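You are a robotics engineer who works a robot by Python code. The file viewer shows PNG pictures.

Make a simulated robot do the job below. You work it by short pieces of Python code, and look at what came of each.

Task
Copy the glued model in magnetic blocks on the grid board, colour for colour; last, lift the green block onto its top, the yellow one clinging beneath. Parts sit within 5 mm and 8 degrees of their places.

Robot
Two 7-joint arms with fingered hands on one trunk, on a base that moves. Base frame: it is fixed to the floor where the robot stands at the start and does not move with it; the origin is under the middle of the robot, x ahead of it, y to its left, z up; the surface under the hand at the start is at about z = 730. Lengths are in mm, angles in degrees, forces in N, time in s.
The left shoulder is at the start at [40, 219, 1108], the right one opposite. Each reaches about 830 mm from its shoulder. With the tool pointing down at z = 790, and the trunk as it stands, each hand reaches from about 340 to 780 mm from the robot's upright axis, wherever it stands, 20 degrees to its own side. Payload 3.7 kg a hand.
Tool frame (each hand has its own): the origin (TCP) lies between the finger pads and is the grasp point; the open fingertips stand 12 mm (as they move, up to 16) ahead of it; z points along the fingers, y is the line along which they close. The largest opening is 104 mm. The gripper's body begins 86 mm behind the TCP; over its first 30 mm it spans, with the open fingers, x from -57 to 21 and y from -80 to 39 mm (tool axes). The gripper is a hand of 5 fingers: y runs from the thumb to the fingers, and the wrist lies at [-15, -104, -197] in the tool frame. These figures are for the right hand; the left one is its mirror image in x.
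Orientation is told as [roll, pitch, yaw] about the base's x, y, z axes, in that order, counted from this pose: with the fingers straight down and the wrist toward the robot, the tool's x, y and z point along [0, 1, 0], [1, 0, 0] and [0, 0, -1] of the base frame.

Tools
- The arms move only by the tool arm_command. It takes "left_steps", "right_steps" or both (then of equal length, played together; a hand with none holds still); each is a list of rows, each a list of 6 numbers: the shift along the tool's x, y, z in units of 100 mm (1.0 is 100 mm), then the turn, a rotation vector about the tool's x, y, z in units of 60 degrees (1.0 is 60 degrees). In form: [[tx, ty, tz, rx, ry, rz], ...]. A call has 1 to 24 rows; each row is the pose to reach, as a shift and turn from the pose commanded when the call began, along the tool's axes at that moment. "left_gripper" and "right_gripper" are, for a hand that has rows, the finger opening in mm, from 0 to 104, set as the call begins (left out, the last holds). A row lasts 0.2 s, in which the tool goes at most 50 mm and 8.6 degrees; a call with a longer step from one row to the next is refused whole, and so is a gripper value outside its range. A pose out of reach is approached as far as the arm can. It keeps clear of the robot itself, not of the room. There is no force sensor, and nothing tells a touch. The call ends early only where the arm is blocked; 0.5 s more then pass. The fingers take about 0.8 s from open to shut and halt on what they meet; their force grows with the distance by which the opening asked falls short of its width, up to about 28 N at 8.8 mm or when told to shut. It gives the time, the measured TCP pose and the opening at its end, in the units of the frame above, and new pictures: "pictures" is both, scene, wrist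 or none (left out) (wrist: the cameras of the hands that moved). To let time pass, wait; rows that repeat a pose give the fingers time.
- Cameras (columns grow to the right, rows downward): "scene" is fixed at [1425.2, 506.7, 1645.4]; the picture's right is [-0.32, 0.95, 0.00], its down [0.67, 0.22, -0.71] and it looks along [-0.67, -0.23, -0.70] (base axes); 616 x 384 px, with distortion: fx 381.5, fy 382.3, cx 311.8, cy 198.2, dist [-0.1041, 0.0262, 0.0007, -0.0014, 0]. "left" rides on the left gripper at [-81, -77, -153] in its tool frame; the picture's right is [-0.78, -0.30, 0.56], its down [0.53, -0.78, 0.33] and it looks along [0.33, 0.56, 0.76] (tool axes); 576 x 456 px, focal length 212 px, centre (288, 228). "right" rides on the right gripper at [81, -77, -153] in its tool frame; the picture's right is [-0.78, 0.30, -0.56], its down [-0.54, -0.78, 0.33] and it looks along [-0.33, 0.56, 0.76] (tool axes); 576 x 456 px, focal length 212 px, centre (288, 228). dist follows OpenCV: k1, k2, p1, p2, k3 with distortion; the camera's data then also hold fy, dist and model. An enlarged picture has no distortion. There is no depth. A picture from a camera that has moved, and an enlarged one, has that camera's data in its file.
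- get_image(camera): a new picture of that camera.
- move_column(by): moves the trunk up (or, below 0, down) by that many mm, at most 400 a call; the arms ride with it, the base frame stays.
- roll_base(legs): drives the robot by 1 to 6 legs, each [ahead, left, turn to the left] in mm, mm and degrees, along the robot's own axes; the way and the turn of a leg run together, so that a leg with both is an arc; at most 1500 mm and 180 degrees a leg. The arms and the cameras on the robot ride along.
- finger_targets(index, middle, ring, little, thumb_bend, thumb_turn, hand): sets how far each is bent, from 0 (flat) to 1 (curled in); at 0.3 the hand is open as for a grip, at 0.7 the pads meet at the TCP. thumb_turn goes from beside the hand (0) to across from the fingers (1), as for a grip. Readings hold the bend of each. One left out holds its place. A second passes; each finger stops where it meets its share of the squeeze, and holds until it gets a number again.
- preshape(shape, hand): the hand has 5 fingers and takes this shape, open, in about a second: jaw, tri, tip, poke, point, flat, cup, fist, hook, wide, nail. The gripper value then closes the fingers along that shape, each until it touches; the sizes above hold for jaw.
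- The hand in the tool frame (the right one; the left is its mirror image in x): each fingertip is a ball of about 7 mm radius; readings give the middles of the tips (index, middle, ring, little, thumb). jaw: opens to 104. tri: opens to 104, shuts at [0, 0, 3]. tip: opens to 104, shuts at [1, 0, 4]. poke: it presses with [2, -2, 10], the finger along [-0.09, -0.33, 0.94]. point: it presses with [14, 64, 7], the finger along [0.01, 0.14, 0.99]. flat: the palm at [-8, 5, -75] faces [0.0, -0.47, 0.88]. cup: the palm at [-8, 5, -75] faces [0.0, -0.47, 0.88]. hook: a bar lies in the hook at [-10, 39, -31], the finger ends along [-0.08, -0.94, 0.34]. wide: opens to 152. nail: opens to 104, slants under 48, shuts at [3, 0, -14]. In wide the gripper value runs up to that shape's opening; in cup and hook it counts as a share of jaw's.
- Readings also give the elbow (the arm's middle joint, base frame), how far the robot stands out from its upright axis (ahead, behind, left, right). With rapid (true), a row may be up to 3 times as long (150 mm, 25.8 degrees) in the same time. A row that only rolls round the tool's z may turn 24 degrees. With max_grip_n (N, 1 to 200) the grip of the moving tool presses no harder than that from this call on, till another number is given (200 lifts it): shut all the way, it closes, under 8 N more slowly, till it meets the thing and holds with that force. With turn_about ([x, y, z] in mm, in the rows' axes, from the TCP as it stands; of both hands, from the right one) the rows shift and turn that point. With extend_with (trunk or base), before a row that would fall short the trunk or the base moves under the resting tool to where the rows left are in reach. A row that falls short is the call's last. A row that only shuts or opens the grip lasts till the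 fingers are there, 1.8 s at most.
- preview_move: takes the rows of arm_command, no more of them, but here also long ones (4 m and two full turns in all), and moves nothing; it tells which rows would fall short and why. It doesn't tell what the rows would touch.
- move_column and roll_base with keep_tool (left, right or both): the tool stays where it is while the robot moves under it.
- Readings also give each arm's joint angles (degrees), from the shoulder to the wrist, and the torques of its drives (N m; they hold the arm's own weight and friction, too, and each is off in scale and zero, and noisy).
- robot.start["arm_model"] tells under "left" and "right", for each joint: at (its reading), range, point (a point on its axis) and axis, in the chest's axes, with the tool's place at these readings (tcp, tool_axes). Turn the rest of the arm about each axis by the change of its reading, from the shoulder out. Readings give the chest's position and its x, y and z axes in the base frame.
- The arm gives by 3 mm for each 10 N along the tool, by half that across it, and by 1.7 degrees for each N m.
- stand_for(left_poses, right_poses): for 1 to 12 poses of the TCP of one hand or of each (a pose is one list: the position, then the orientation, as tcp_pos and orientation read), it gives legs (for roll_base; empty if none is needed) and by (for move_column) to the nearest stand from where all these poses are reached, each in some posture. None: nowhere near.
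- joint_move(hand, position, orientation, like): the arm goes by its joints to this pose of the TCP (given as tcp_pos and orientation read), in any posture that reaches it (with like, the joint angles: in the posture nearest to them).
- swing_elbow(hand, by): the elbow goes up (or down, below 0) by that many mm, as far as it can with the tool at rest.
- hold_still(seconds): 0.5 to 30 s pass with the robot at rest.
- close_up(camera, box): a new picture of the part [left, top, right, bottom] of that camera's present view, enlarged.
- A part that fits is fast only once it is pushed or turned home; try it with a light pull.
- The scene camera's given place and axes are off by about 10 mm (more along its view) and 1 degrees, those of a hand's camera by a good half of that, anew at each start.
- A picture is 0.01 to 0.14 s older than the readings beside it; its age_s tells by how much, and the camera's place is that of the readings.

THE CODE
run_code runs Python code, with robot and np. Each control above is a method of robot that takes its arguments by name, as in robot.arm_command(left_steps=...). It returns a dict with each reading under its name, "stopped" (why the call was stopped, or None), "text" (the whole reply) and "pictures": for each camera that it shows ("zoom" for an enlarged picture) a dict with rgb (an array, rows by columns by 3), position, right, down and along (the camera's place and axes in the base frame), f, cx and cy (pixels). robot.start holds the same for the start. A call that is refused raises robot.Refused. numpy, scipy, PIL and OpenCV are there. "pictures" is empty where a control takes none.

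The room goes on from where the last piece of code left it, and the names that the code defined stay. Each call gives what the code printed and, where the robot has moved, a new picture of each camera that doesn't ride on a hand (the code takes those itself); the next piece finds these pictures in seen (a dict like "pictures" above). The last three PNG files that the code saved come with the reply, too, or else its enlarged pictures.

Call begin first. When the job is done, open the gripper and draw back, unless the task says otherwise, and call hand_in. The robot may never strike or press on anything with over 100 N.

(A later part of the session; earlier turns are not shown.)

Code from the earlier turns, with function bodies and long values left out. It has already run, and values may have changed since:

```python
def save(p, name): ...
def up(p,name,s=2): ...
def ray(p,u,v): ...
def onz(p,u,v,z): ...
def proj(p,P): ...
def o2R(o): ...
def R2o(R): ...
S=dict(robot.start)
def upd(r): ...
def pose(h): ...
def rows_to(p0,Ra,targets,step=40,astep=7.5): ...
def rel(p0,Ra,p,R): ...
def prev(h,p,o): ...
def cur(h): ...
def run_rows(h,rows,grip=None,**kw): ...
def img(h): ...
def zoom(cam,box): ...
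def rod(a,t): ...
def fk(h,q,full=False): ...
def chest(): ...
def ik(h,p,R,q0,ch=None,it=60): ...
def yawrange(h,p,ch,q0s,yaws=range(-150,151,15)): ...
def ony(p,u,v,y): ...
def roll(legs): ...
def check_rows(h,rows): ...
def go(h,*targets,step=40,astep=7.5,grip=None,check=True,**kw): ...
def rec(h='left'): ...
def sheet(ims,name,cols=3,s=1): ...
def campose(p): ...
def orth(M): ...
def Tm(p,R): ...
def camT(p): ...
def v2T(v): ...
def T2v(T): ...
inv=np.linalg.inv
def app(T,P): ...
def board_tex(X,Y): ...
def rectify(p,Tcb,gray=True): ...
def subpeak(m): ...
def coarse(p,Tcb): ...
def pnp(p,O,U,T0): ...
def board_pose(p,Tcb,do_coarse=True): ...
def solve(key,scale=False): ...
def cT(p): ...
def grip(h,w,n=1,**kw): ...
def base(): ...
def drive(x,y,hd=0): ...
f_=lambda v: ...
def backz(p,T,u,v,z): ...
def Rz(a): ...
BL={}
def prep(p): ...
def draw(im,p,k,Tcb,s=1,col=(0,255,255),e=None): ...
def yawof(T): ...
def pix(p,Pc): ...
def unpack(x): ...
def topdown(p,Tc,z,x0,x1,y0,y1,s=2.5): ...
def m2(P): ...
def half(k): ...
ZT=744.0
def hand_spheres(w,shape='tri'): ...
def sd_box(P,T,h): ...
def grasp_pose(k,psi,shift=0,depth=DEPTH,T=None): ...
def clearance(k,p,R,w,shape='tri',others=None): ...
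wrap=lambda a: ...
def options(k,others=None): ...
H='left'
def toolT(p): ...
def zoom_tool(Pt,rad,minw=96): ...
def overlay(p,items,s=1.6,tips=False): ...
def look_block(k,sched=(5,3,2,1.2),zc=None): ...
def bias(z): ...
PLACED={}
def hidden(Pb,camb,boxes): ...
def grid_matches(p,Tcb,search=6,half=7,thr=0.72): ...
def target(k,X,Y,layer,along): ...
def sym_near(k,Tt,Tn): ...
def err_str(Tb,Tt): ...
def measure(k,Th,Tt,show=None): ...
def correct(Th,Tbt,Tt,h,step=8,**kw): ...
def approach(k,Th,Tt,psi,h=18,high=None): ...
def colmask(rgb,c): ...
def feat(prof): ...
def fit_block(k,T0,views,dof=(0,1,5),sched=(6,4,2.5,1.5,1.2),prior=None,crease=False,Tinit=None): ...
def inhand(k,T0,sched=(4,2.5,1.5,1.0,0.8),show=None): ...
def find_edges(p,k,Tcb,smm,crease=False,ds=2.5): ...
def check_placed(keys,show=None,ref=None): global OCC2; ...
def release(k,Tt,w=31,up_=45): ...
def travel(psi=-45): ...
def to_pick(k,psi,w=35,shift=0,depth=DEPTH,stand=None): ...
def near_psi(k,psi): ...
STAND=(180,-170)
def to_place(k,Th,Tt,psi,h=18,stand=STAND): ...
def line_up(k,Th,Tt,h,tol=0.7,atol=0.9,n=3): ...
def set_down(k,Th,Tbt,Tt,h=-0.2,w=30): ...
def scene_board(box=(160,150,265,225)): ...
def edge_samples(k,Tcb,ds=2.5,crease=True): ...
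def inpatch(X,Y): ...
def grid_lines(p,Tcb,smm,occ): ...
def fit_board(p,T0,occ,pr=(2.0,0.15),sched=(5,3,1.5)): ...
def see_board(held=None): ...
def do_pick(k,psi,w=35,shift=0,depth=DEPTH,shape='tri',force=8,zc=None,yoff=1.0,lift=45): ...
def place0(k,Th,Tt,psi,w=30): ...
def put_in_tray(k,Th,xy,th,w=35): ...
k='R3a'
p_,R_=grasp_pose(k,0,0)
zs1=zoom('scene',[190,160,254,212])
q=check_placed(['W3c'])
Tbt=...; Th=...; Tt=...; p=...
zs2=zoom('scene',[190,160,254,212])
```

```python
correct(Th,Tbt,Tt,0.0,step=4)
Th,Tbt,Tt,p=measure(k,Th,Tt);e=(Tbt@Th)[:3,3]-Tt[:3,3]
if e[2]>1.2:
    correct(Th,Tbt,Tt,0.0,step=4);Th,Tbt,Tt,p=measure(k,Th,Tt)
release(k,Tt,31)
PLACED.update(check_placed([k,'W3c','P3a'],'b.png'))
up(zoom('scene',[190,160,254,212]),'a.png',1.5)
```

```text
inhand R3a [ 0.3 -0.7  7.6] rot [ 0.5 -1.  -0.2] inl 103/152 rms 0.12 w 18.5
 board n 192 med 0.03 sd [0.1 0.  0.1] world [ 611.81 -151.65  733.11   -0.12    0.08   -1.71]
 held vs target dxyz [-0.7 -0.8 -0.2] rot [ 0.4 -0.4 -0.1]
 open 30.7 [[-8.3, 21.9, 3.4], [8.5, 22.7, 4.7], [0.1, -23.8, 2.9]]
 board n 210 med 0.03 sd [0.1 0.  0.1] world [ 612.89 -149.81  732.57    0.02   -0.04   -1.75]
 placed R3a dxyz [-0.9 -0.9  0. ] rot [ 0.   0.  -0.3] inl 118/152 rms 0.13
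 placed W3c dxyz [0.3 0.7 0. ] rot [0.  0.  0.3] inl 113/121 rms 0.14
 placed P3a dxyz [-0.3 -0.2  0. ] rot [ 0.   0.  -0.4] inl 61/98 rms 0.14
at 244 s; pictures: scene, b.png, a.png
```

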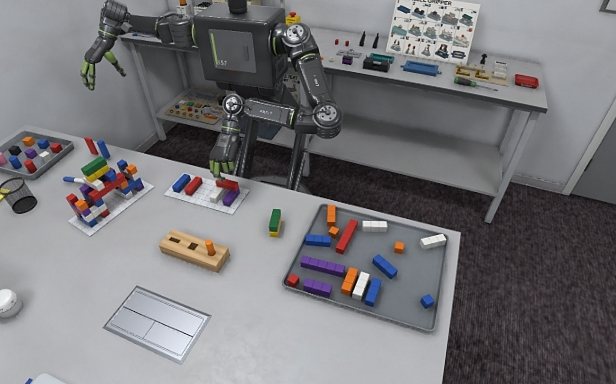

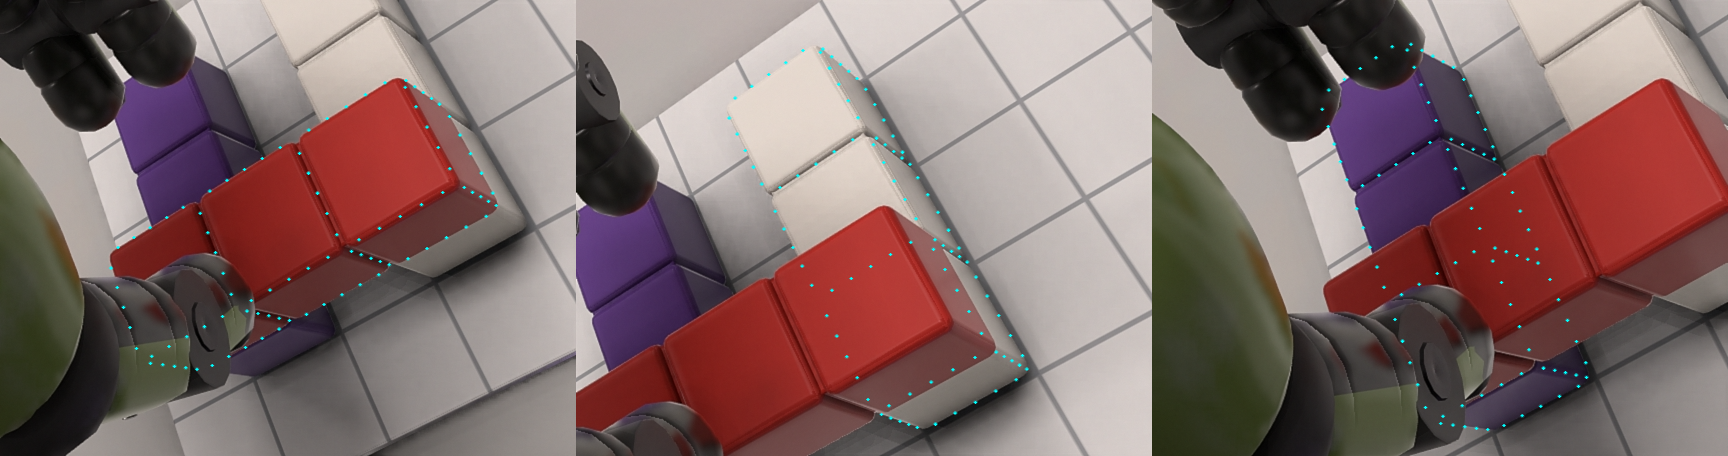

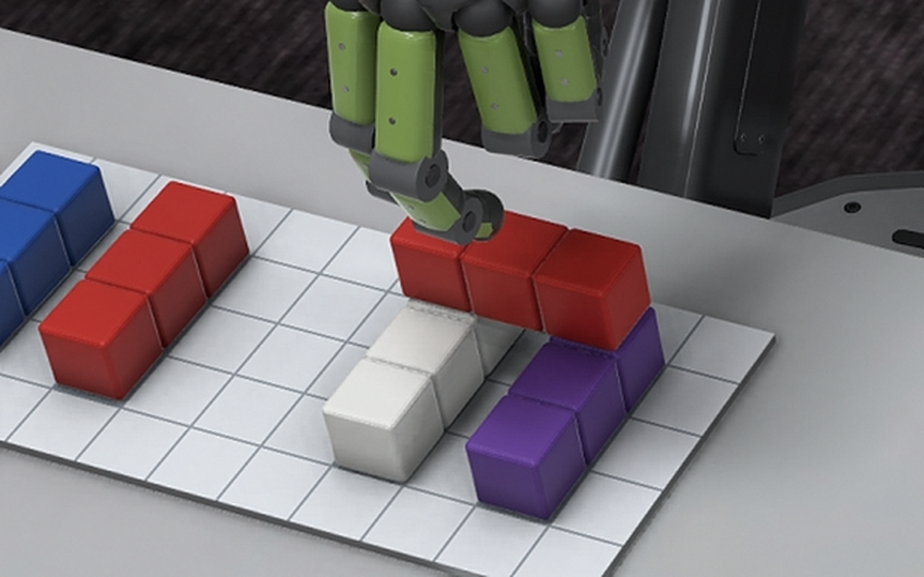

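```python
def place1(k,Th,Tt,psi,w=31,stand=STAND,hl=7):
    to_place(k,Th,Tt,psi,h=35,stand=stand)
    Th,Tbt,Tt,p=measure(k,Th,Tt);correct(Th,Tbt,Tt,14)
    Th,Tbt,Tt,p=measure(k,Th,Tt);correct(Th,Tbt,Tt,hl,step=4)
    Th,Tbt,Tt=line_up(k,Th,Tt,hl)
    correct(Th,Tbt,Tt,0.0,step=3.5)
    Th,Tbt,Tt,p=measure(k,Th,Tt);e=(Tbt@Th)[:3,3]-Tt[:3,3]
    if e[2]>1.2 and np.linalg.norm(e[:2])<2:
        correct(Th,Tbt,Tt,0.0,step=4);Th,Tbt,Tt,p=measure(k,Th,Tt);e=(Tbt@Th)[:3,3]-Tt[:3,3]
    LAST[:]=[Th,Tbt,Tt]
    if e[2]>1.6 or np.linalg.norm(e[:2])>2.0: raise RuntimeError('not seated')
    release(k,Tt,w)
LAST=[]
def scenezoom(name='c.png',box=(152,138,262,218)): up(zoom('scene',list(box)),name,1.7)
k='B3c'
to_pick(k,-32);Th=do_pick(k,-32)
place1(k,Th,target(k,25,75,1,'Y'),0,w=30)
PLACED.update(check_placed([k,'R3a','W3c'],'b.png'));scenezoom()
```

```text
look B3c [735.5 495.8 744. ] 57.8 inl 125/152 dz -1.0 tool-cmd [ 0.9  3.1 -3.8]
 look B3c [736.  495.4 744. ] 57.7 inl 110/152 dz 0.9 tool-cmd [ 1.2  2.5 -0.7]
 clearance (6.2, 'B3d')
 look B3c [734.9 496.  744. ] 57.8 inl 110/152 dz -0.3 tool-cmd [ 1.5  2.  -0.4]
 before closing, off by [ 0.4 -1.4  1.1]
 look B3c [734.1 496.5 744. ] 57.9 inl 112/152 dz -1.3 tool-cmd [ 0.6  2.6 -1.9]
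 before closing, off by [ 0.2  0.5 -0.8]
 inhand B3c [0.3 0.3 6.4] rot [ 1.4  0.3 -0.8] inl 104/152 rms 0.11 w 20.8
 inhand B3c [ 0.5 -0.1  6.4] rot [ 1.  -0.1 -0.7] inl 100/152 rms 0.12 w 21.7
 board n 190 med 0.04 sd [0.  0.  0.1] world [ 612.47 -150.49  733.66   -0.04    0.07   -1.71]
 held vs target dxyz [ 0.4 -2.8 36.1] rot [ 0.  -0.3 -0.2]
 inhand B3c [ 0.5 -0.1  6.4] rot [ 1.4 -0.7 -0.2] inl 94/152 rms 0.12 w 21.7
 board n 182 med 0.02 sd [0.  0.  0.1] world [ 613.79 -149.75  733.39   -0.05    0.08   -1.66]
 held vs target dxyz [ 0.3  0.7 13.8] rot [-0.5  0.1 -0.7]
 inhand B3c [ 0.5 -0.1  6.4] rot [ 1.5 -0.9  0. ] inl 87/152 rms 0.10 w 21.7
 board n 179 med 0.03 sd [0.  0.  0.1] world [ 612.65 -149.87  733.63   -0.05    0.05   -1.62]
 held vs target dxyz [-0.8 -1.4  6.6] rot [-0.7  0.3 -0.1]
 inhand B3c [ 0.5 -0.1  6.5] rot [ 1.5 -1.   0.1] inl 89/152 rms 0.11 w 21.7
 board n 179 med 0.03 sd [0.  0.  0.1] world [ 613.45 -149.9   733.3     0.02    0.02   -1.73]
 held vs target dxyz [0.1 0.8 6.7] rot [-0.1  0.1 -0.2]
 inhand B3c [ 0.5 -0.1  6.5] rot [ 1.6 -0.9 -0. ] inl 92/152 rms 0.12 w 21.7
 board n 177 med 0.02 sd [0.  0.  0.1] world [ 612.9  -149.62  732.99    0.01    0.08   -1.64]
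 held vs target dxyz [0.6 1.3 6.9] rot [ 0.2 -0.3  0.5]
 inhand B3c [ 0.5 -0.1  6.5] rot [ 1.5 -1.   0.1] inl 86/152 rms 0.10 w 21.7
 board n 177 med 0.02 sd [0.  0.  0.1] world [ 613.75 -149.4   734.05    0.01    0.05   -1.72]
 held vs target dxyz [-0.  -0.9  1.3] rot [ 0.1  0.2 -0.2]
 inhand B3c [ 0.5 -0.   6.4] rot [ 1.7 -1.3  0.1] inl 86/152 rms 0.10 w 21.8
 board n 176 med 0.02 sd [0.  0.  0.1] world [ 612.68 -149.35  734.29   -0.01    0.07   -1.7 ]
 held vs target dxyz [ 0.2  0.4 -0.3] rot [-0.2  0.4 -0.2]
 open 30.0 [[-9.0, 22.3, 4.2], [8.4, 21.6, 4.1], [-0.6, -22.1, 2.9]]
 board n 185 med 0.04 sd [0.  0.  0.1] world [ 613.33 -150.09  733.63   -0.02    0.07   -1.77]
 placed B3c dxyz [-0.5  0.2  0. ] rot [0. 0. 0.] inl 100/152 rms 0.16
 placed R3a dxyz [-1. -1.  0.] rot [ 0.   0.  -0.4] inl 120/152 rms 0.14
 placed W3c dxyz [0.2 0.7 0. ] rot [0.  0.  0.3] inl 82/91 rms 0.11
at 276 s; pictures: scene, a.png, b.png, c.png
```

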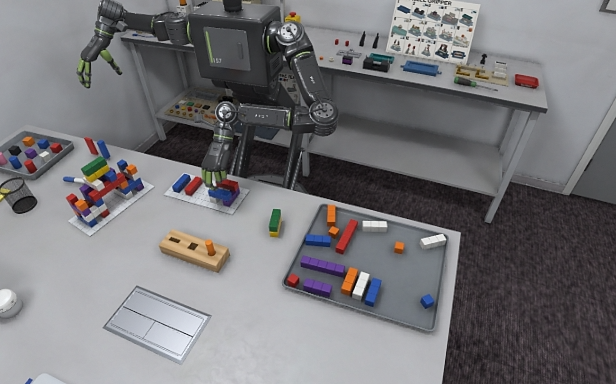

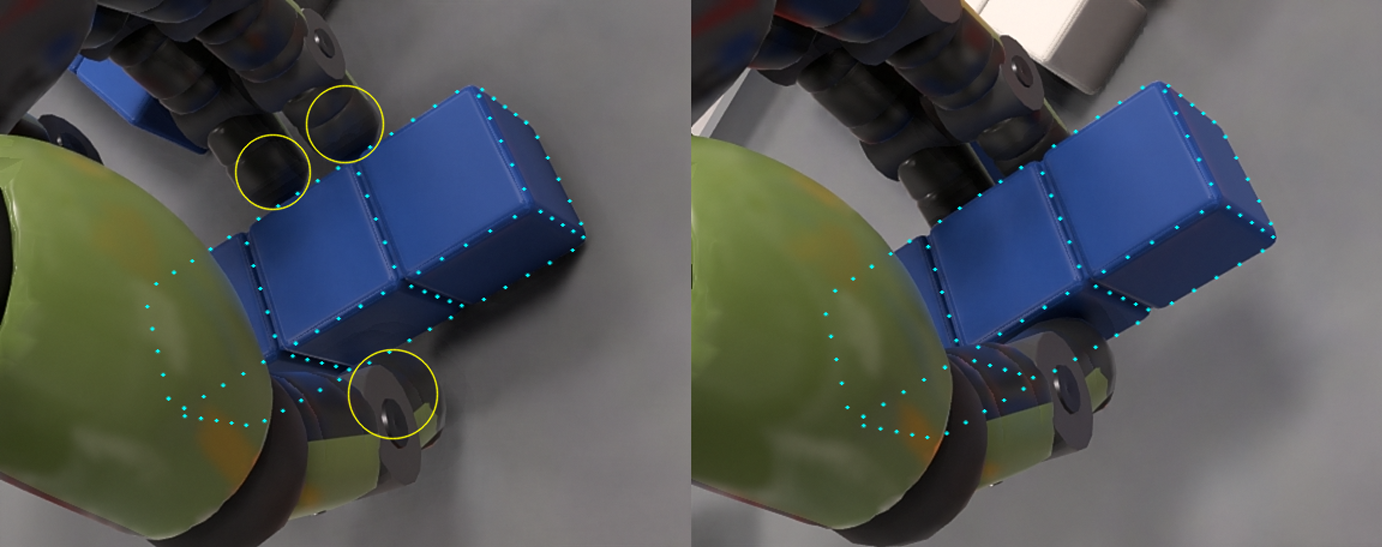

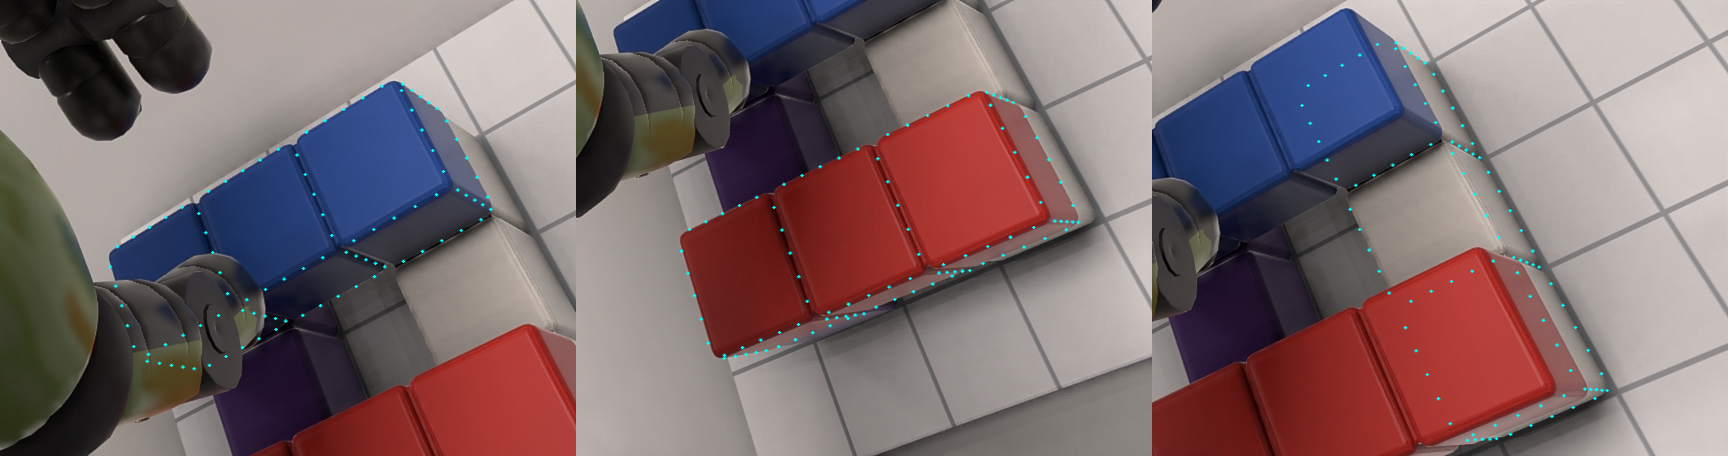

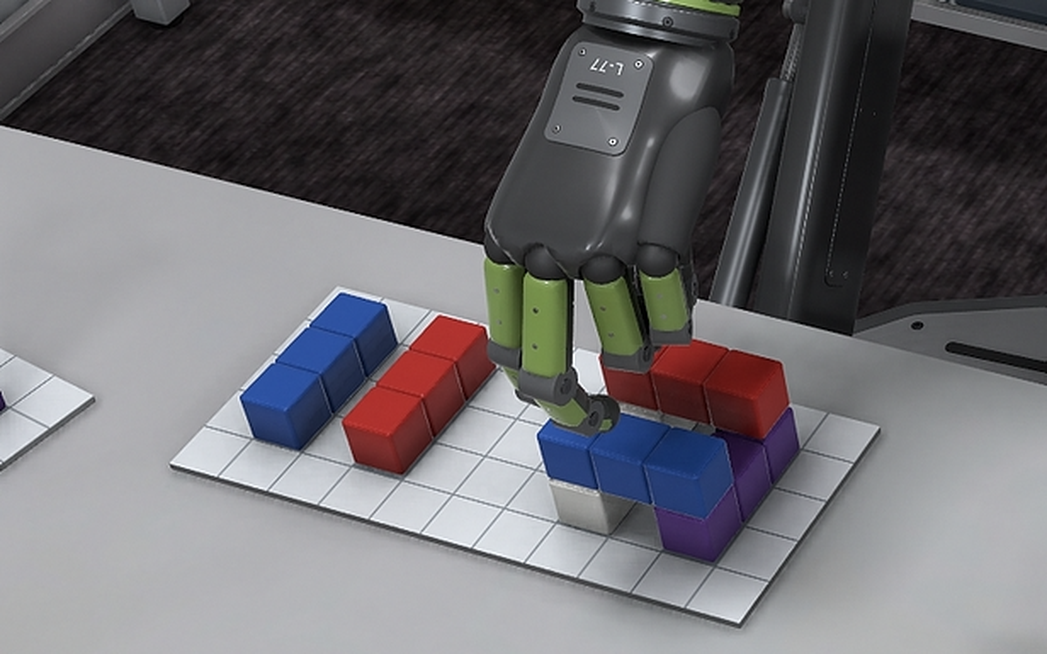

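```python
STAND2=(160,-280)
k='O3a'
to_pick(k,-74,stand=(150,130));Th=do_pick(k,-74)
place1(k,Th,target(k,-25,-75,1,'Y'),0,w=31,stand=STAND2)
PLACED.update(check_placed([k,'R3b','B3b'],'b.png'));scenezoom()
```

```text
look O3a [593.8 294.9 744. ] 15.9 inl 118/152 dz 0.3 tool-cmd [ 2.2  0.3 -0.3]
 look O3a [593.2 294.2 744. ] 15.6 inl 107/152 dz 2.1 tool-cmd [-1.  -0.5 -0.2]
 clearance (7.8, 'rim')
 look O3a [593.4 295.4 744. ] 15.9 inl 112/152 dz 0.3 tool-cmd [-1.2  0.6 -0.6]
 before closing, off by [0.7 0.5 0.8]
 inhand O3a [ 0.9 -0.9  7.7] rot [ 0.5 -1.  -0.8] inl 98/152 rms 0.09 w 19.9
 inhand O3a [ 1.1 -1.4  7.5] rot [ 0.4  0.5 -1.5] inl 98/152 rms 0.11 w 19.7
 board n 87 med 0.03 sd [0.1 0.1 0.2] world [ 613.63 -149.91  734.01   -0.04   -0.04   -1.72]
 held vs target dxyz [ 0.4 -2.8 35.9] rot [1.4 0.2 0.5]
 inhand O3a [ 1.  -1.5  7.3] rot [ 0.5  0.7 -1.7] inl 99/152 rms 0.11 w 19.7
 board n 84 med 0.03 sd [0.1 0.1 0.2] world [ 612.55 -150.17  732.49   -0.04   -0.01   -1.7 ]
 held vs target dxyz [-0.1  1.6 13.5] rot [ 0.3 -0.1  0.2]
 inhand O3a [ 1.  -1.6  7.2] rot [ 0.7  0.6 -1.8] inl 103/152 rms 0.13 w 19.7
 board n 81 med 0.04 sd [0.1 0.1 0.2] world [ 613.75 -149.91  734.12    0.03    0.     -1.77]
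 held vs target dxyz [ 1.3 -0.1  7.7] rot [0.3 0.1 0.3]
 inhand O3a [ 1.  -1.6  7.1] rot [ 0.7  0.8 -1.9] inl 101/152 rms 0.13 w 19.7
 board n 82 med 0.03 sd [0.1 0.1 0.2] world [ 612.69 -150.06  732.92   -0.02    0.04   -1.69]
 held vs target dxyz [-0.9  0.1  6.8] rot [-0.1  0.4 -0.1]
 inhand O3a [ 0.9 -1.7  7.1] rot [ 0.7  0.9 -1.9] inl 99/152 rms 0.13 w 19.7
 board n 82 med 0.04 sd [0.1 0.1 0.2] world [ 613.63 -149.41  732.79   -0.02   -0.03   -1.7 ]
 held vs target dxyz [ 0.  -0.4  6.8] rot [ 0.2 -0.1 -0.1]
 inhand O3a [ 1.1 -1.6  7.1] rot [ 0.8  1.3 -1.9] inl 100/152 rms 0.13 w 19.7
 board n 83 med 0.03 sd [0.1 0.1 0.2] world [ 614.27 -149.58  732.27    0.05   -0.     -1.69]
 held vs target dxyz [-0.5  0.3  0.6] rot [ 0.2 -0.   0.4]
 open 29.0 [[-9.0, 22.2, 4.1], [9.3, 21.9, 3.5], [0.2, -22.9, 2.8]]
 board n 105 med 0.04 sd [0.1 0.1 0.2] world [ 612.69 -151.13  733.92    0.01    0.01   -1.7 ]
 placed O3a dxyz [-0.3  0.3  0. ] rot [ 0.   0.  -0.5] inl 111/152 rms 0.12
 placed R3b dxyz [-1.2 -0.4  0. ] rot [ 0.   0.  -0.2] inl 60/99 rms 0.16
 placed B3b dxyz [0.7 0.5 0. ] rot [ 0.   0.  -0.9] inl 99/117 rms 0.17
at 309 s; pictures: scene, a.png, b.png, c.png
```

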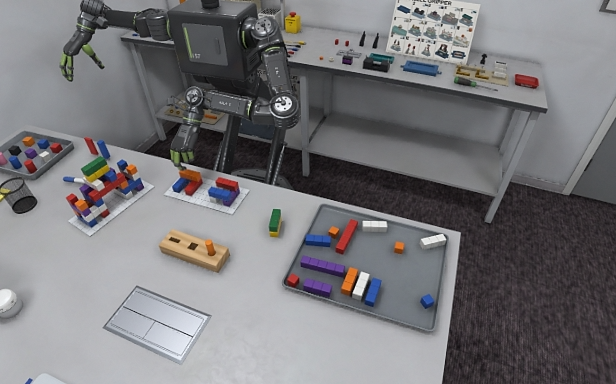

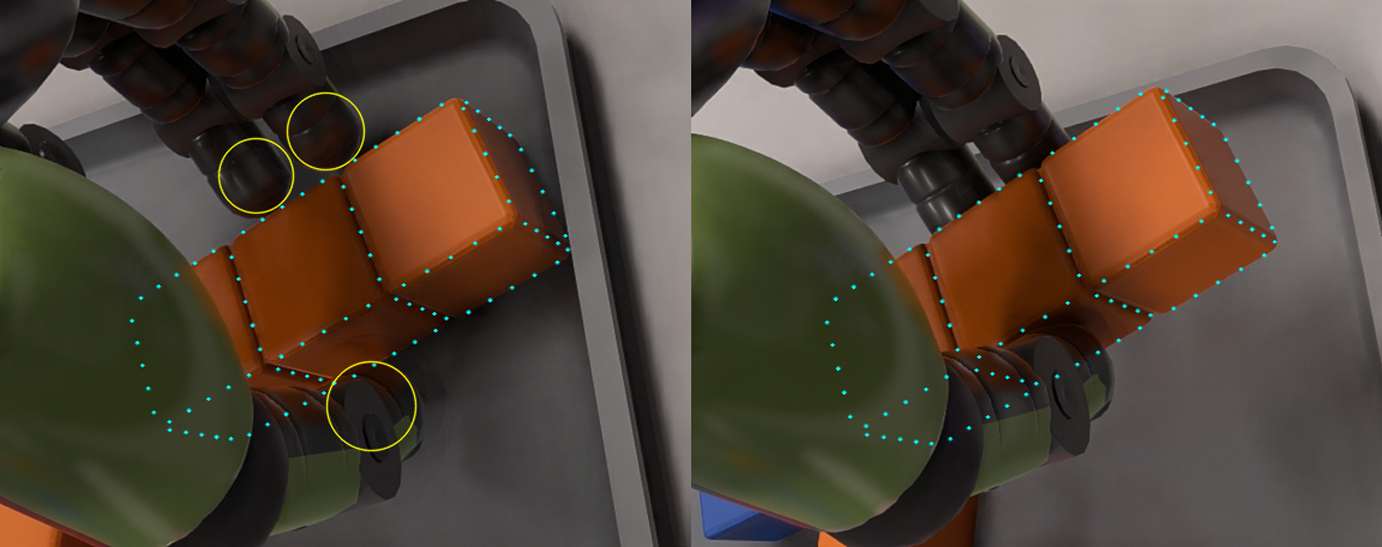

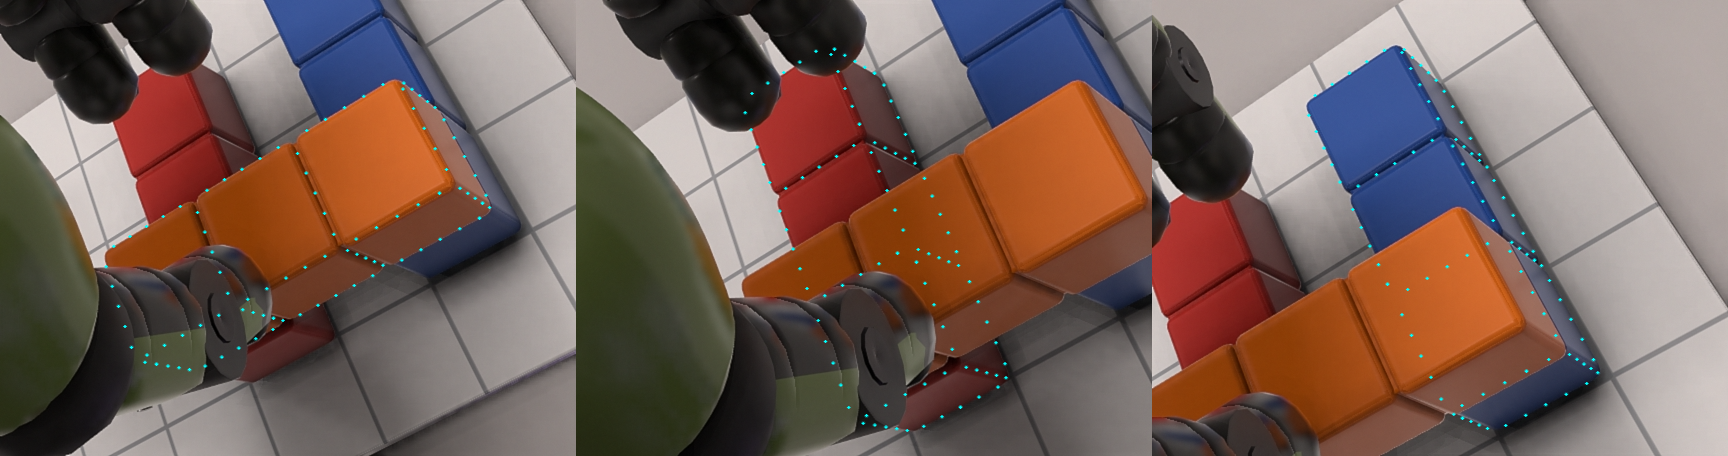

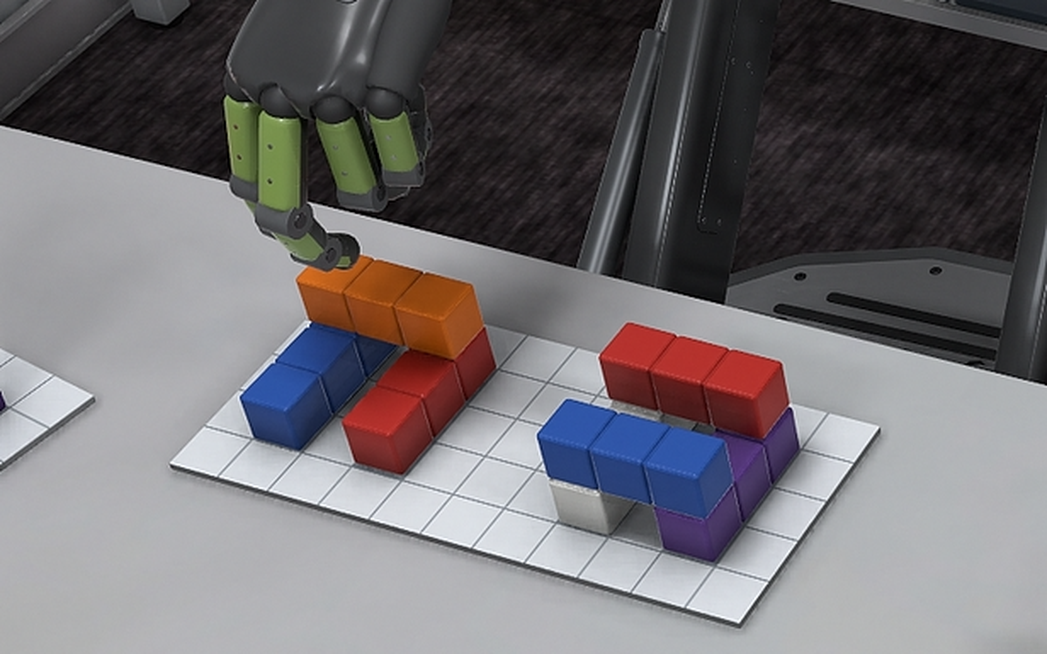

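```python
k='W3a'
to_pick(k,16);Th=do_pick(k,16)
place1(k,Th,target(k,25,-75,1,'Y'),0,w=30,stand=STAND2)
PLACED.update(check_placed([k,'O3a','B3b'],'b.png'));scenezoom()
```

```text
look W3a [594.4 435.1 744. ] 106.2 inl 119/152 dz 0.0 tool-cmd [ 1.1 -1.6 -0.6]
 look W3a [594.8 437.5 744. ] 106.1 inl 107/152 dz 1.4 tool-cmd [0.4 0.9 1.5]
 clearance (7.9, 'rim')
 look W3a [594.6 435.5 744. ] 106.1 inl 99/152 dz -0.2 tool-cmd [ 1.6 -0.6  0.1]
 before closing, off by [ 0.1 -1.  -0.3]
 inhand W3a [0.5 0.7 6.7] rot [ 0.5  0.5 -0.7] inl 104/152 rms 0.12 w 20.9
 inhand W3a [0.3 0.2 6.4] rot [ 0.9  0.4 -1. ] inl 101/152 rms 0.14 w 21.7
 board n 124 med 0.03 sd [0.1 0.1 0.2] world [ 613.17 -150.5   732.59   -0.04   -0.03   -1.66]
 held vs target dxyz [ 0.1  1.  37.2] rot [0.  0.6 0.1]
 inhand W3a [0.2 0.2 6.5] rot [ 0.7  0.3 -0.9] inl 101/152 rms 0.11 w 21.7
 board n 105 med 0.03 sd [0.1 0.1 0.2] world [ 613.42 -150.27  733.13   -0.03   -0.     -1.73]
 held vs target dxyz [-0.5 -0.  13.3] rot [-0.3 -0.3  0. ]
 inhand W3a [0.3 0.2 6.5] rot [ 0.7  0.1 -0.8] inl 102/152 rms 0.11 w 21.7
 board n 106 med 0.03 sd [0.1 0.1 0.1] world [ 613.79 -149.46  734.22    0.11    0.     -1.65]
 held vs target dxyz [-1.5  0.4  6.9] rot [-0.  -0.1 -0.2]
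 inhand W3a [0.3 0.3 6.5] rot [ 0.7  0.2 -0.8] inl 102/152 rms 0.10 w 21.7
 board n 106 med 0.03 sd [0.1 0.1 0.1] world [ 613.57 -149.64  733.46    0.02    0.02   -1.7 ]
 held vs target dxyz [0.7 1.1 6.7] rot [ 0.  -0.  -0.2]
 inhand W3a [0.3 0.3 6.6] rot [ 0.7  0.2 -0.8] inl 103/152 rms 0.10 w 21.7
 board n 108 med 0.02 sd [0.1 0.1 0.2] world [ 612.58 -150.36  733.47    0.02    0.04   -1.63]
 held vs target dxyz [ 0.6 -0.5  6.8] rot [ 0.1 -0.1 -0.1]
 inhand W3a [0.4 0.4 6.5] rot [ 0.5  0.4 -0.8] inl 96/152 rms 0.10 w 21.8
 board n 104 med 0.03 sd [0.1 0.1 0.1] world [ 612.98 -149.81  734.11    0.03    0.03   -1.77]
 held vs target dxyz [-0.5 -0.9  0.1] rot [-0.1 -0.4  0.4]
 open 30.4 [[-8.6, 21.5, 3.6], [8.9, 21.6, 3.9], [0.2, -21.7, 3.5]]
 board n 111 med 0.04 sd [0.1 0.1 0.2] world [ 613.11 -148.16  733.7     0.1    -0.02   -1.7 ]
 placed W3a dxyz [-1.1 -1.2  0. ] rot [0.  0.  0.2] inl 117/152 rms 0.11
 placed O3a dxyz [-0.5  0.3  0. ] rot [ 0.   0.  -0.6] inl 138/152 rms 0.12
 placed B3b dxyz [ 0.3 -0.6  0. ] rot [0.  0.  0.7] inl 56/110 rms 0.18
at 344 s; pictures: scene, a.png, b.png, c.png
```

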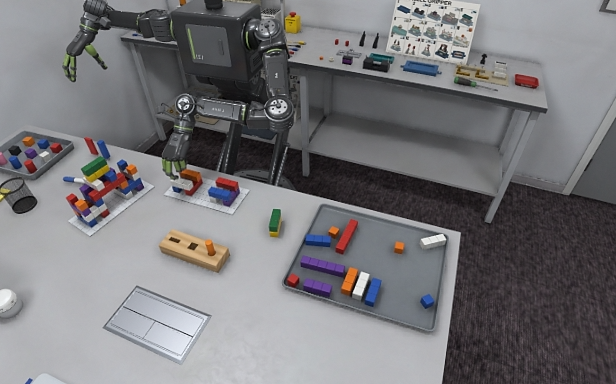

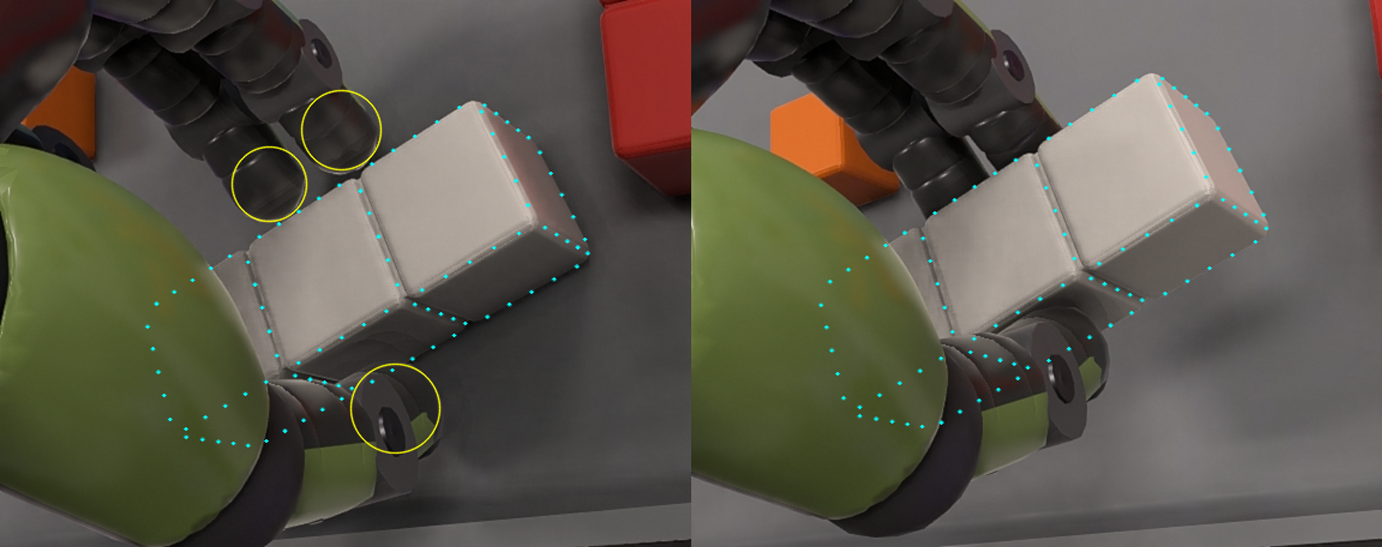

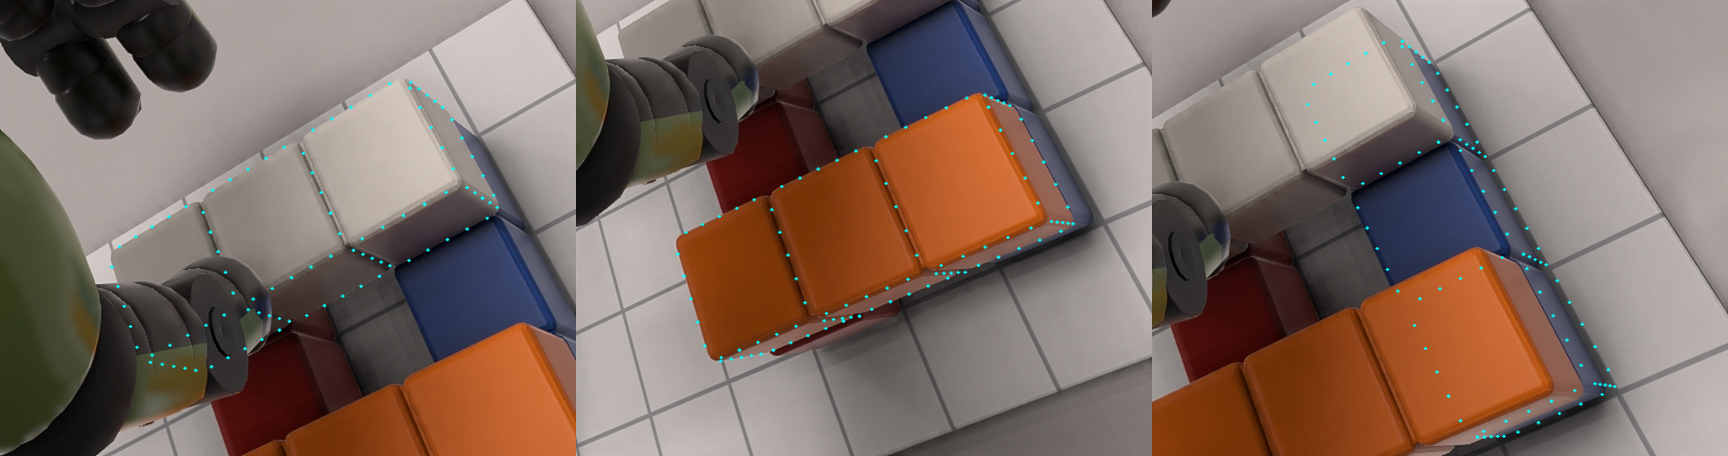

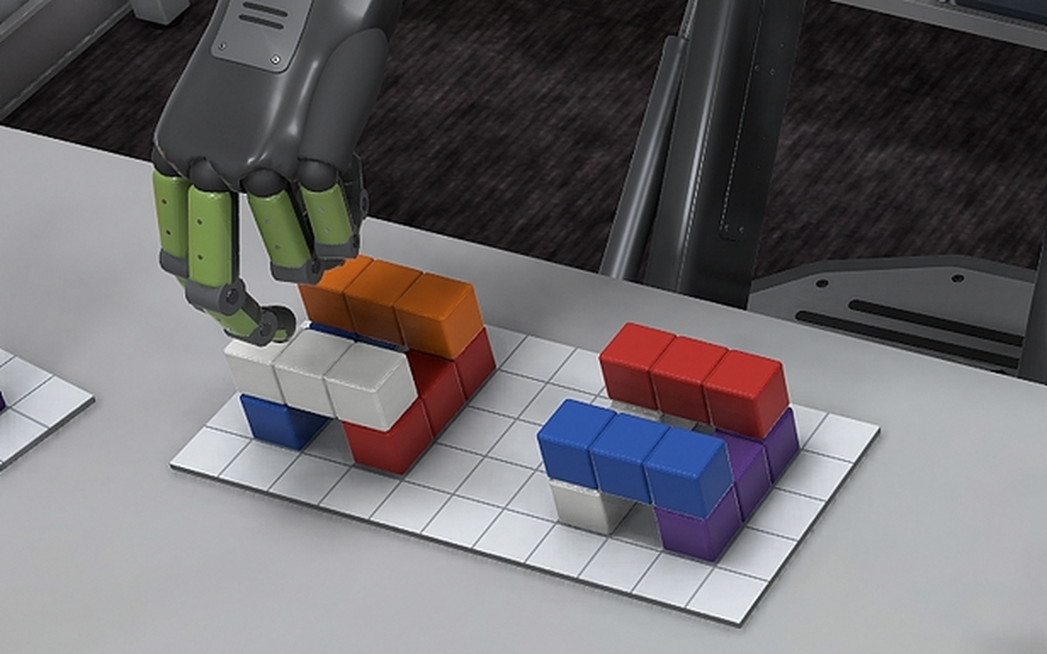

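```python
k='W3d'
to_pick(k,-4,w=85);Th=do_pick(k,-4,w=85,yoff=0.5,depth=8.5)
print(S['left_fingertips']);up(zoom('scene',[300,225,400,310]),'b.png',1.5)
```

```text
look W3d [818.  447.1 744. ] -4.2 inl 107/152 dz -0.1 tool-cmd [ 3.1  0.6 -1. ]
 look W3d [819.4 447.6 744. ] -4.2 inl 100/152 dz 0.2 tool-cmd [ 3.5  0.5 -1.2]
 clearance (8.1, 'rim')
 look W3d [819.  447.8 744. ] -4.3 inl 93/152 dz 0.6 tool-cmd [ 3.4  1.2 -0.8]
 before closing, off by [-0.7 -0.4  0. ]
 inhand W3d [-0.9 -1.5  6.9] rot [ 0.5 -0.1  0.6] inl 134/152 rms 0.11 w 69.5
[[-9.2, 40.8, 4.5], [8.6, 42.2, 4.6], [25.0, -4.7, -65.3], [36.7, -6.4, -70.4], [0.7, -44.0, 2.9]]
at 361 s; pictures: scene, a.png, b.png
```

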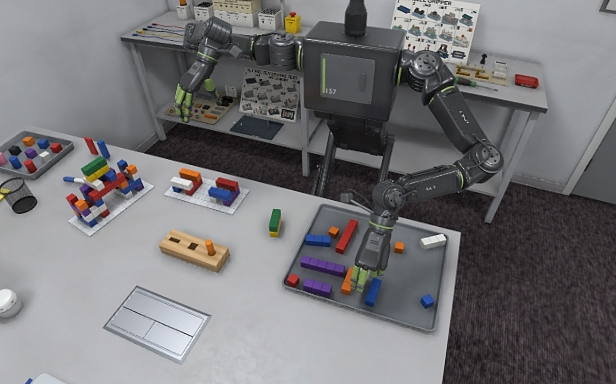

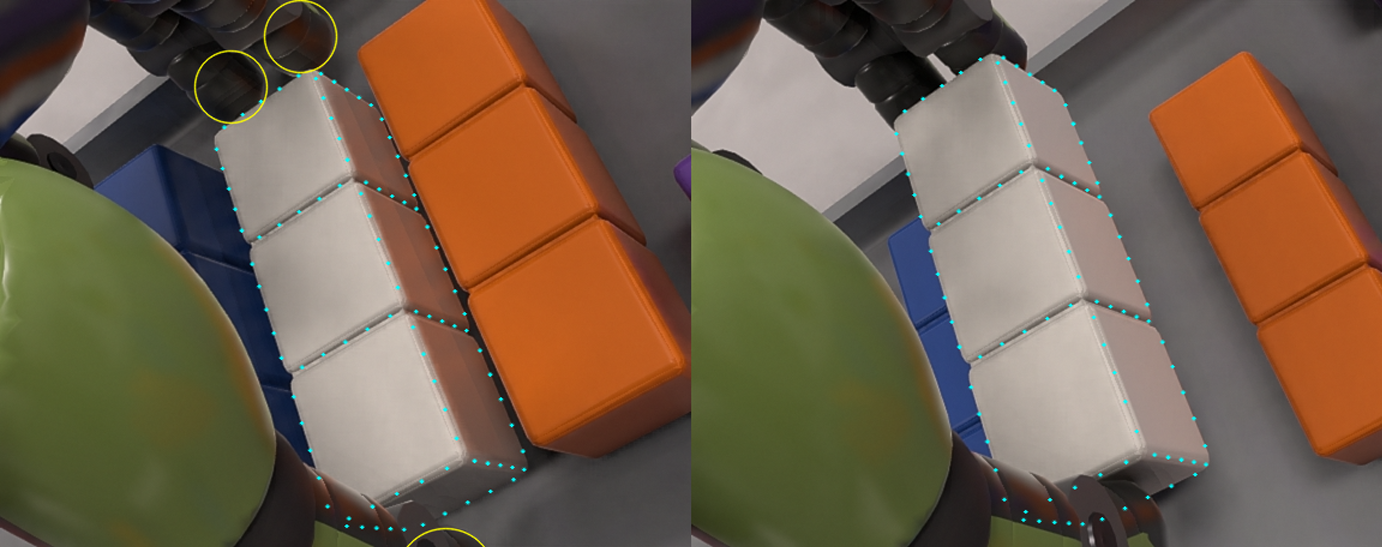

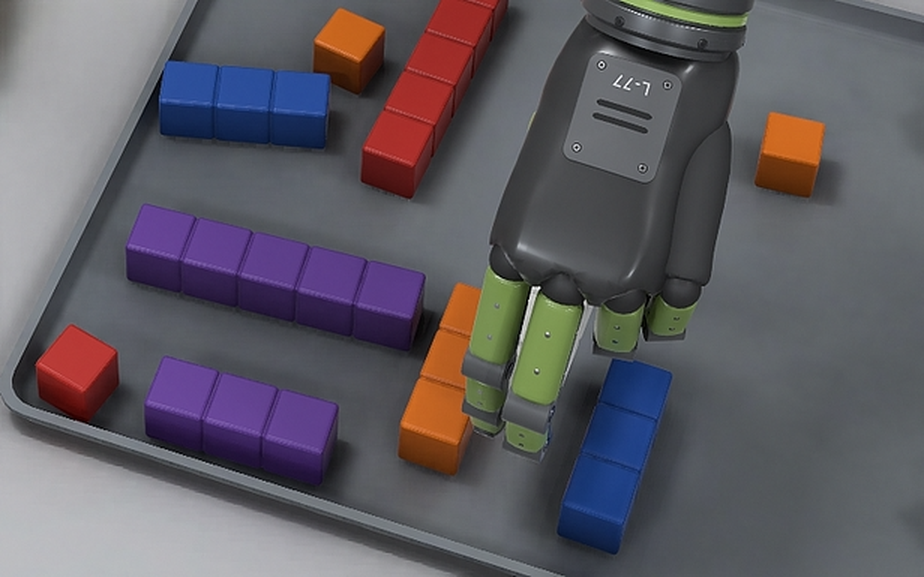

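```python
place1(k,Th,target(k,0,100,2,'X'),0,w=84)
PLACED.update(check_placed([k,'R3a','B3c'],'b.png'));scenezoom()
```

```text
inhand W3d [-1.  -1.5  7.2] rot [0.7 0.1 0.6] inl 130/152 rms 0.11 w 69.9
 board n 153 med 0.05 sd [0.1 0.  0.2] world [ 613.6  -150.25  733.87   -0.1     0.09   -1.7 ]
 held vs target dxyz [ 0.8  1.4 36.4] rot [ 0.3  0.1 -0.2]
 inhand W3d [-1.5 -1.5  7.2] rot [ 0.8 -0.1 -0.3] inl 134/152 rms 0.10 w 69.4
 board n 149 med 0.05 sd [0.1 0.  0.1] world [ 612.17 -150.06  733.85   -0.01    0.07   -1.72]
 held vs target dxyz [ 1.2 -1.5 12.9] rot [-0.2 -0.1  1.1]
 inhand W3d [-1.4 -1.5  7.1] rot [ 0.8 -0.1 -0. ] inl 132/152 rms 0.11 w 68.8
 board n 148 med 0.05 sd [0.1 0.  0.1] world [ 612.78 -150.33  732.61    0.04    0.05   -1.74]
 held vs target dxyz [-1.   0.3  8.2] rot [-0.1  0.1 -0.1]
 inhand W3d [-1.5 -1.5  7.1] rot [ 0.8 -0.1 -0.2] inl 135/152 rms 0.11 w 68.7
 board n 147 med 0.05 sd [0.1 0.  0.1] world [ 611.93 -150.3   733.73   -0.07    0.11   -1.69]
 held vs target dxyz [-0.8  0.5  6.6] rot [-0.2  0.1  0. ]
 inhand W3d [-1.4 -1.5  7.1] rot [ 0.9 -0.1 -0.1] inl 133/152 rms 0.11 w 68.7
 board n 146 med 0.05 sd [0.1 0.  0.1] world [ 613.2  -149.39  733.21   -0.01    0.11   -1.75]
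 held vs target dxyz [-0.2 -0.2  6.6] rot [ 0.3  0.4 -0.1]
 inhand W3d [-1.3 -1.5  7.1] rot [ 0.9 -0.   0.1] inl 130/152 rms 0.11 w 68.7
 board n 145 med 0.05 sd [0.1 0.  0.1] world [ 612.54 -149.44  733.48   -0.04    0.07   -1.65]
 held vs target dxyz [-0.4  0.8  1. ] rot [ 0.3 -0.2 -0.2]
 open 82.4 [[-9.3, 50.1, 4.3], [8.4, 50.2, 4.2], [0.8, -49.4, 2.6]]
 board n 154 med 0.04 sd [0.1 0.  0.2] world [ 613.63 -149.67  731.88    0.01    0.07   -1.77]
 placed W3d dxyz [-0.6  0.9  0. ] rot [ 0.   0.  -0.6] inl 143/152 rms 0.11
 placed R3a dxyz [-0.9 -1.1  0. ] rot [ 0.   0.  -0.5] inl 106/136 rms 0.12
 placed B3c dxyz [-0.4  0.2  0. ] rot [ 0.   0.  -0.4] inl 84/114 rms 0.18
at 379 s; pictures: scene, b.png, c.png
```

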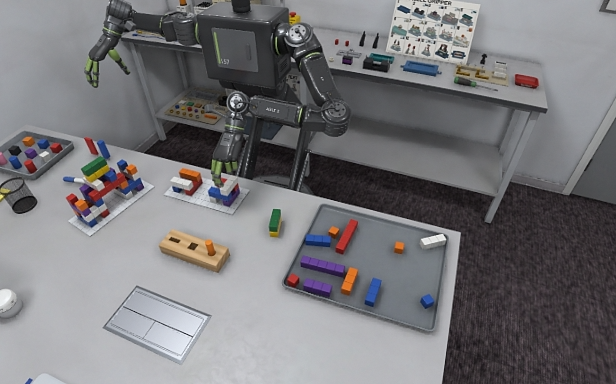

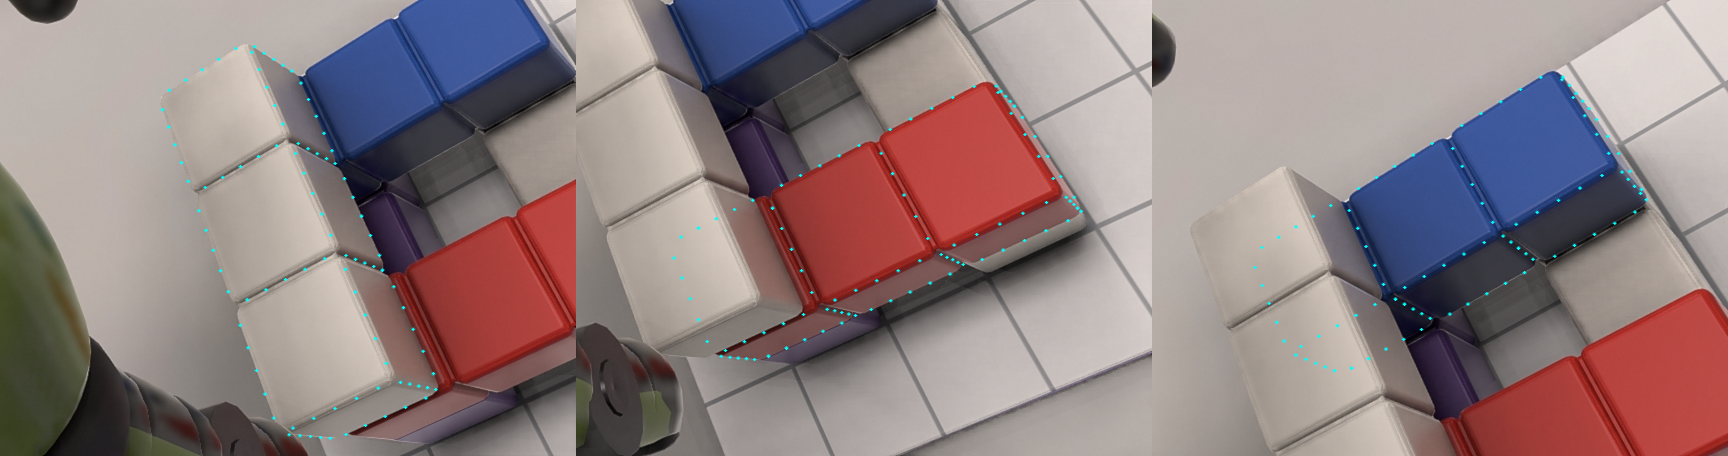

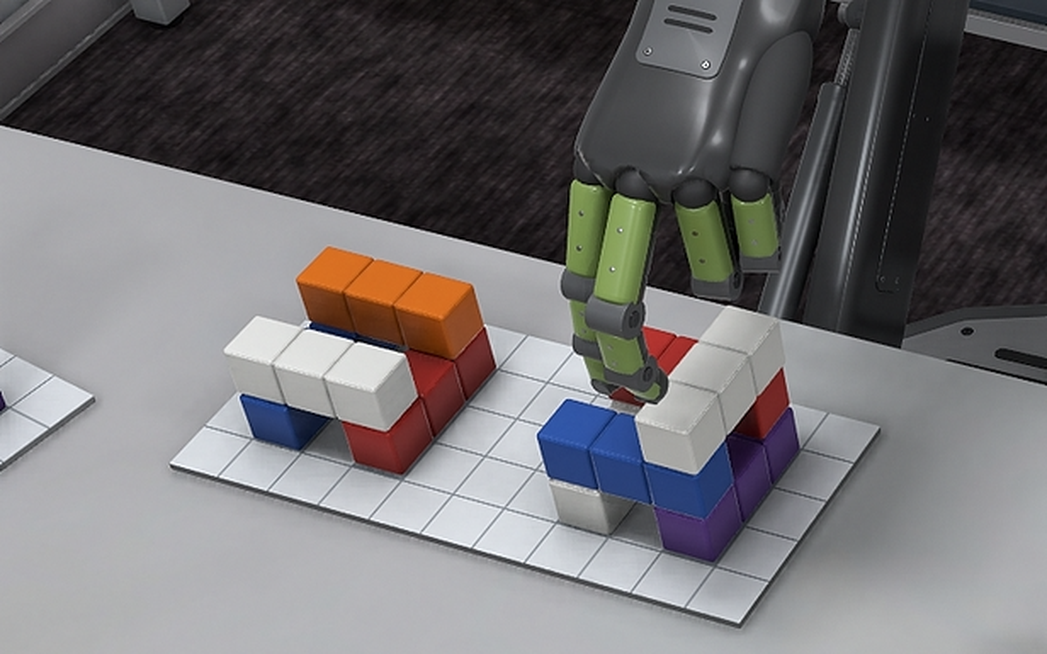

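```python
k='O3b'
to_pick(k,-3,w=85);Th=do_pick(k,-3,w=85,yoff=0.5,depth=8.5)
place1(k,Th,target(k,0,50,2,'X'),0,w=84)
PLACED.update(check_placed([k,'W3d'],'b.png'));scenezoom()
```

```text
look O3b [813.8 413.  744. ] -3.2 inl 146/152 dz -0.0 tool-cmd [ 0.4 -1.4 -2.4]
 look O3b [813.8 413.5 744. ] -3.1 inl 144/152 dz -0.3 tool-cmd [ 0.4  0.  -1.6]
 clearance (11.6, 'rim')
 look O3b [813.7 411.6 744. ] -3.3 inl 139/152 dz -0.1 tool-cmd [ 0.  -1.  -1.1]
 before closing, off by [-0.9  0.3  0.3]
 inhand O3b [-0.6  0.4  7.8] rot [0.5 1.  0.2] inl 131/152 rms 0.09 w 70.8
 inhand O3b [-0.9  0.2  8. ] rot [ 0.8  0.1 -0.4] inl 130/152 rms 0.12 w 70.3
 board n 165 med 0.04 sd [0.1 0.  0.1] world [ 612.34 -150.84  734.19   -0.02    0.05   -1.66]
 held vs target dxyz [ 0.7  2.8 35.4] rot [-0.7  0.2  0.4]
 inhand O3b [-0.9  0.   7.7] rot [ 1.1 -0.8 -0.3] inl 127/152 rms 0.13 w 70.3
 board n 165 med 0.04 sd [0.  0.  0.1] world [ 613.65 -150.65  735.06    0.01    0.     -1.82]
 held vs target dxyz [ 1.1 -0.8 14.4] rot [-0.9  0.4 -0.1]
 inhand O3b [-0.9  0.1  7.7] rot [ 1.1 -1.2 -0.2] inl 126/152 rms 0.14 w 70.3
 board n 163 med 0.04 sd [0.  0.  0.1] world [ 612.65 -150.76  733.67   -0.1     0.01   -1.65]
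 held vs target dxyz [ 0.1 -0.2  6.4] rot [-0.5  0.   0.2]
 inhand O3b [-0.8  0.1  7.9] rot [ 1.  -1.5 -0.1] inl 122/152 rms 0.11 w 70.3
 board n 164 med 0.04 sd [0.  0.  0.1] world [ 612.65 -150.93  733.3    -0.09    0.04   -1.69]
 held vs target dxyz [-0.4  0.3  0.6] rot [-0.3  0.2 -0.5]
 open 83.8 [[-8.0, 48.9, 3.5], [9.0, 49.0, 4.1], [0.2, -50.8, 2.7]]
 board n 162 med 0.04 sd [0.1 0.  0.2] world [ 613.56 -150.55  733.77   -0.      0.03   -1.72]
 placed O3b dxyz [-0.6  0.3  0. ] rot [ 0.  0. -1.] inl 141/152 rms 0.12
 placed W3d dxyz [-0.7  0.8  0. ] rot [ 0.   0.  -0.3] inl 82/152 rms 0.11
at 410 s; pictures: scene, a.png, b.png, c.png
```

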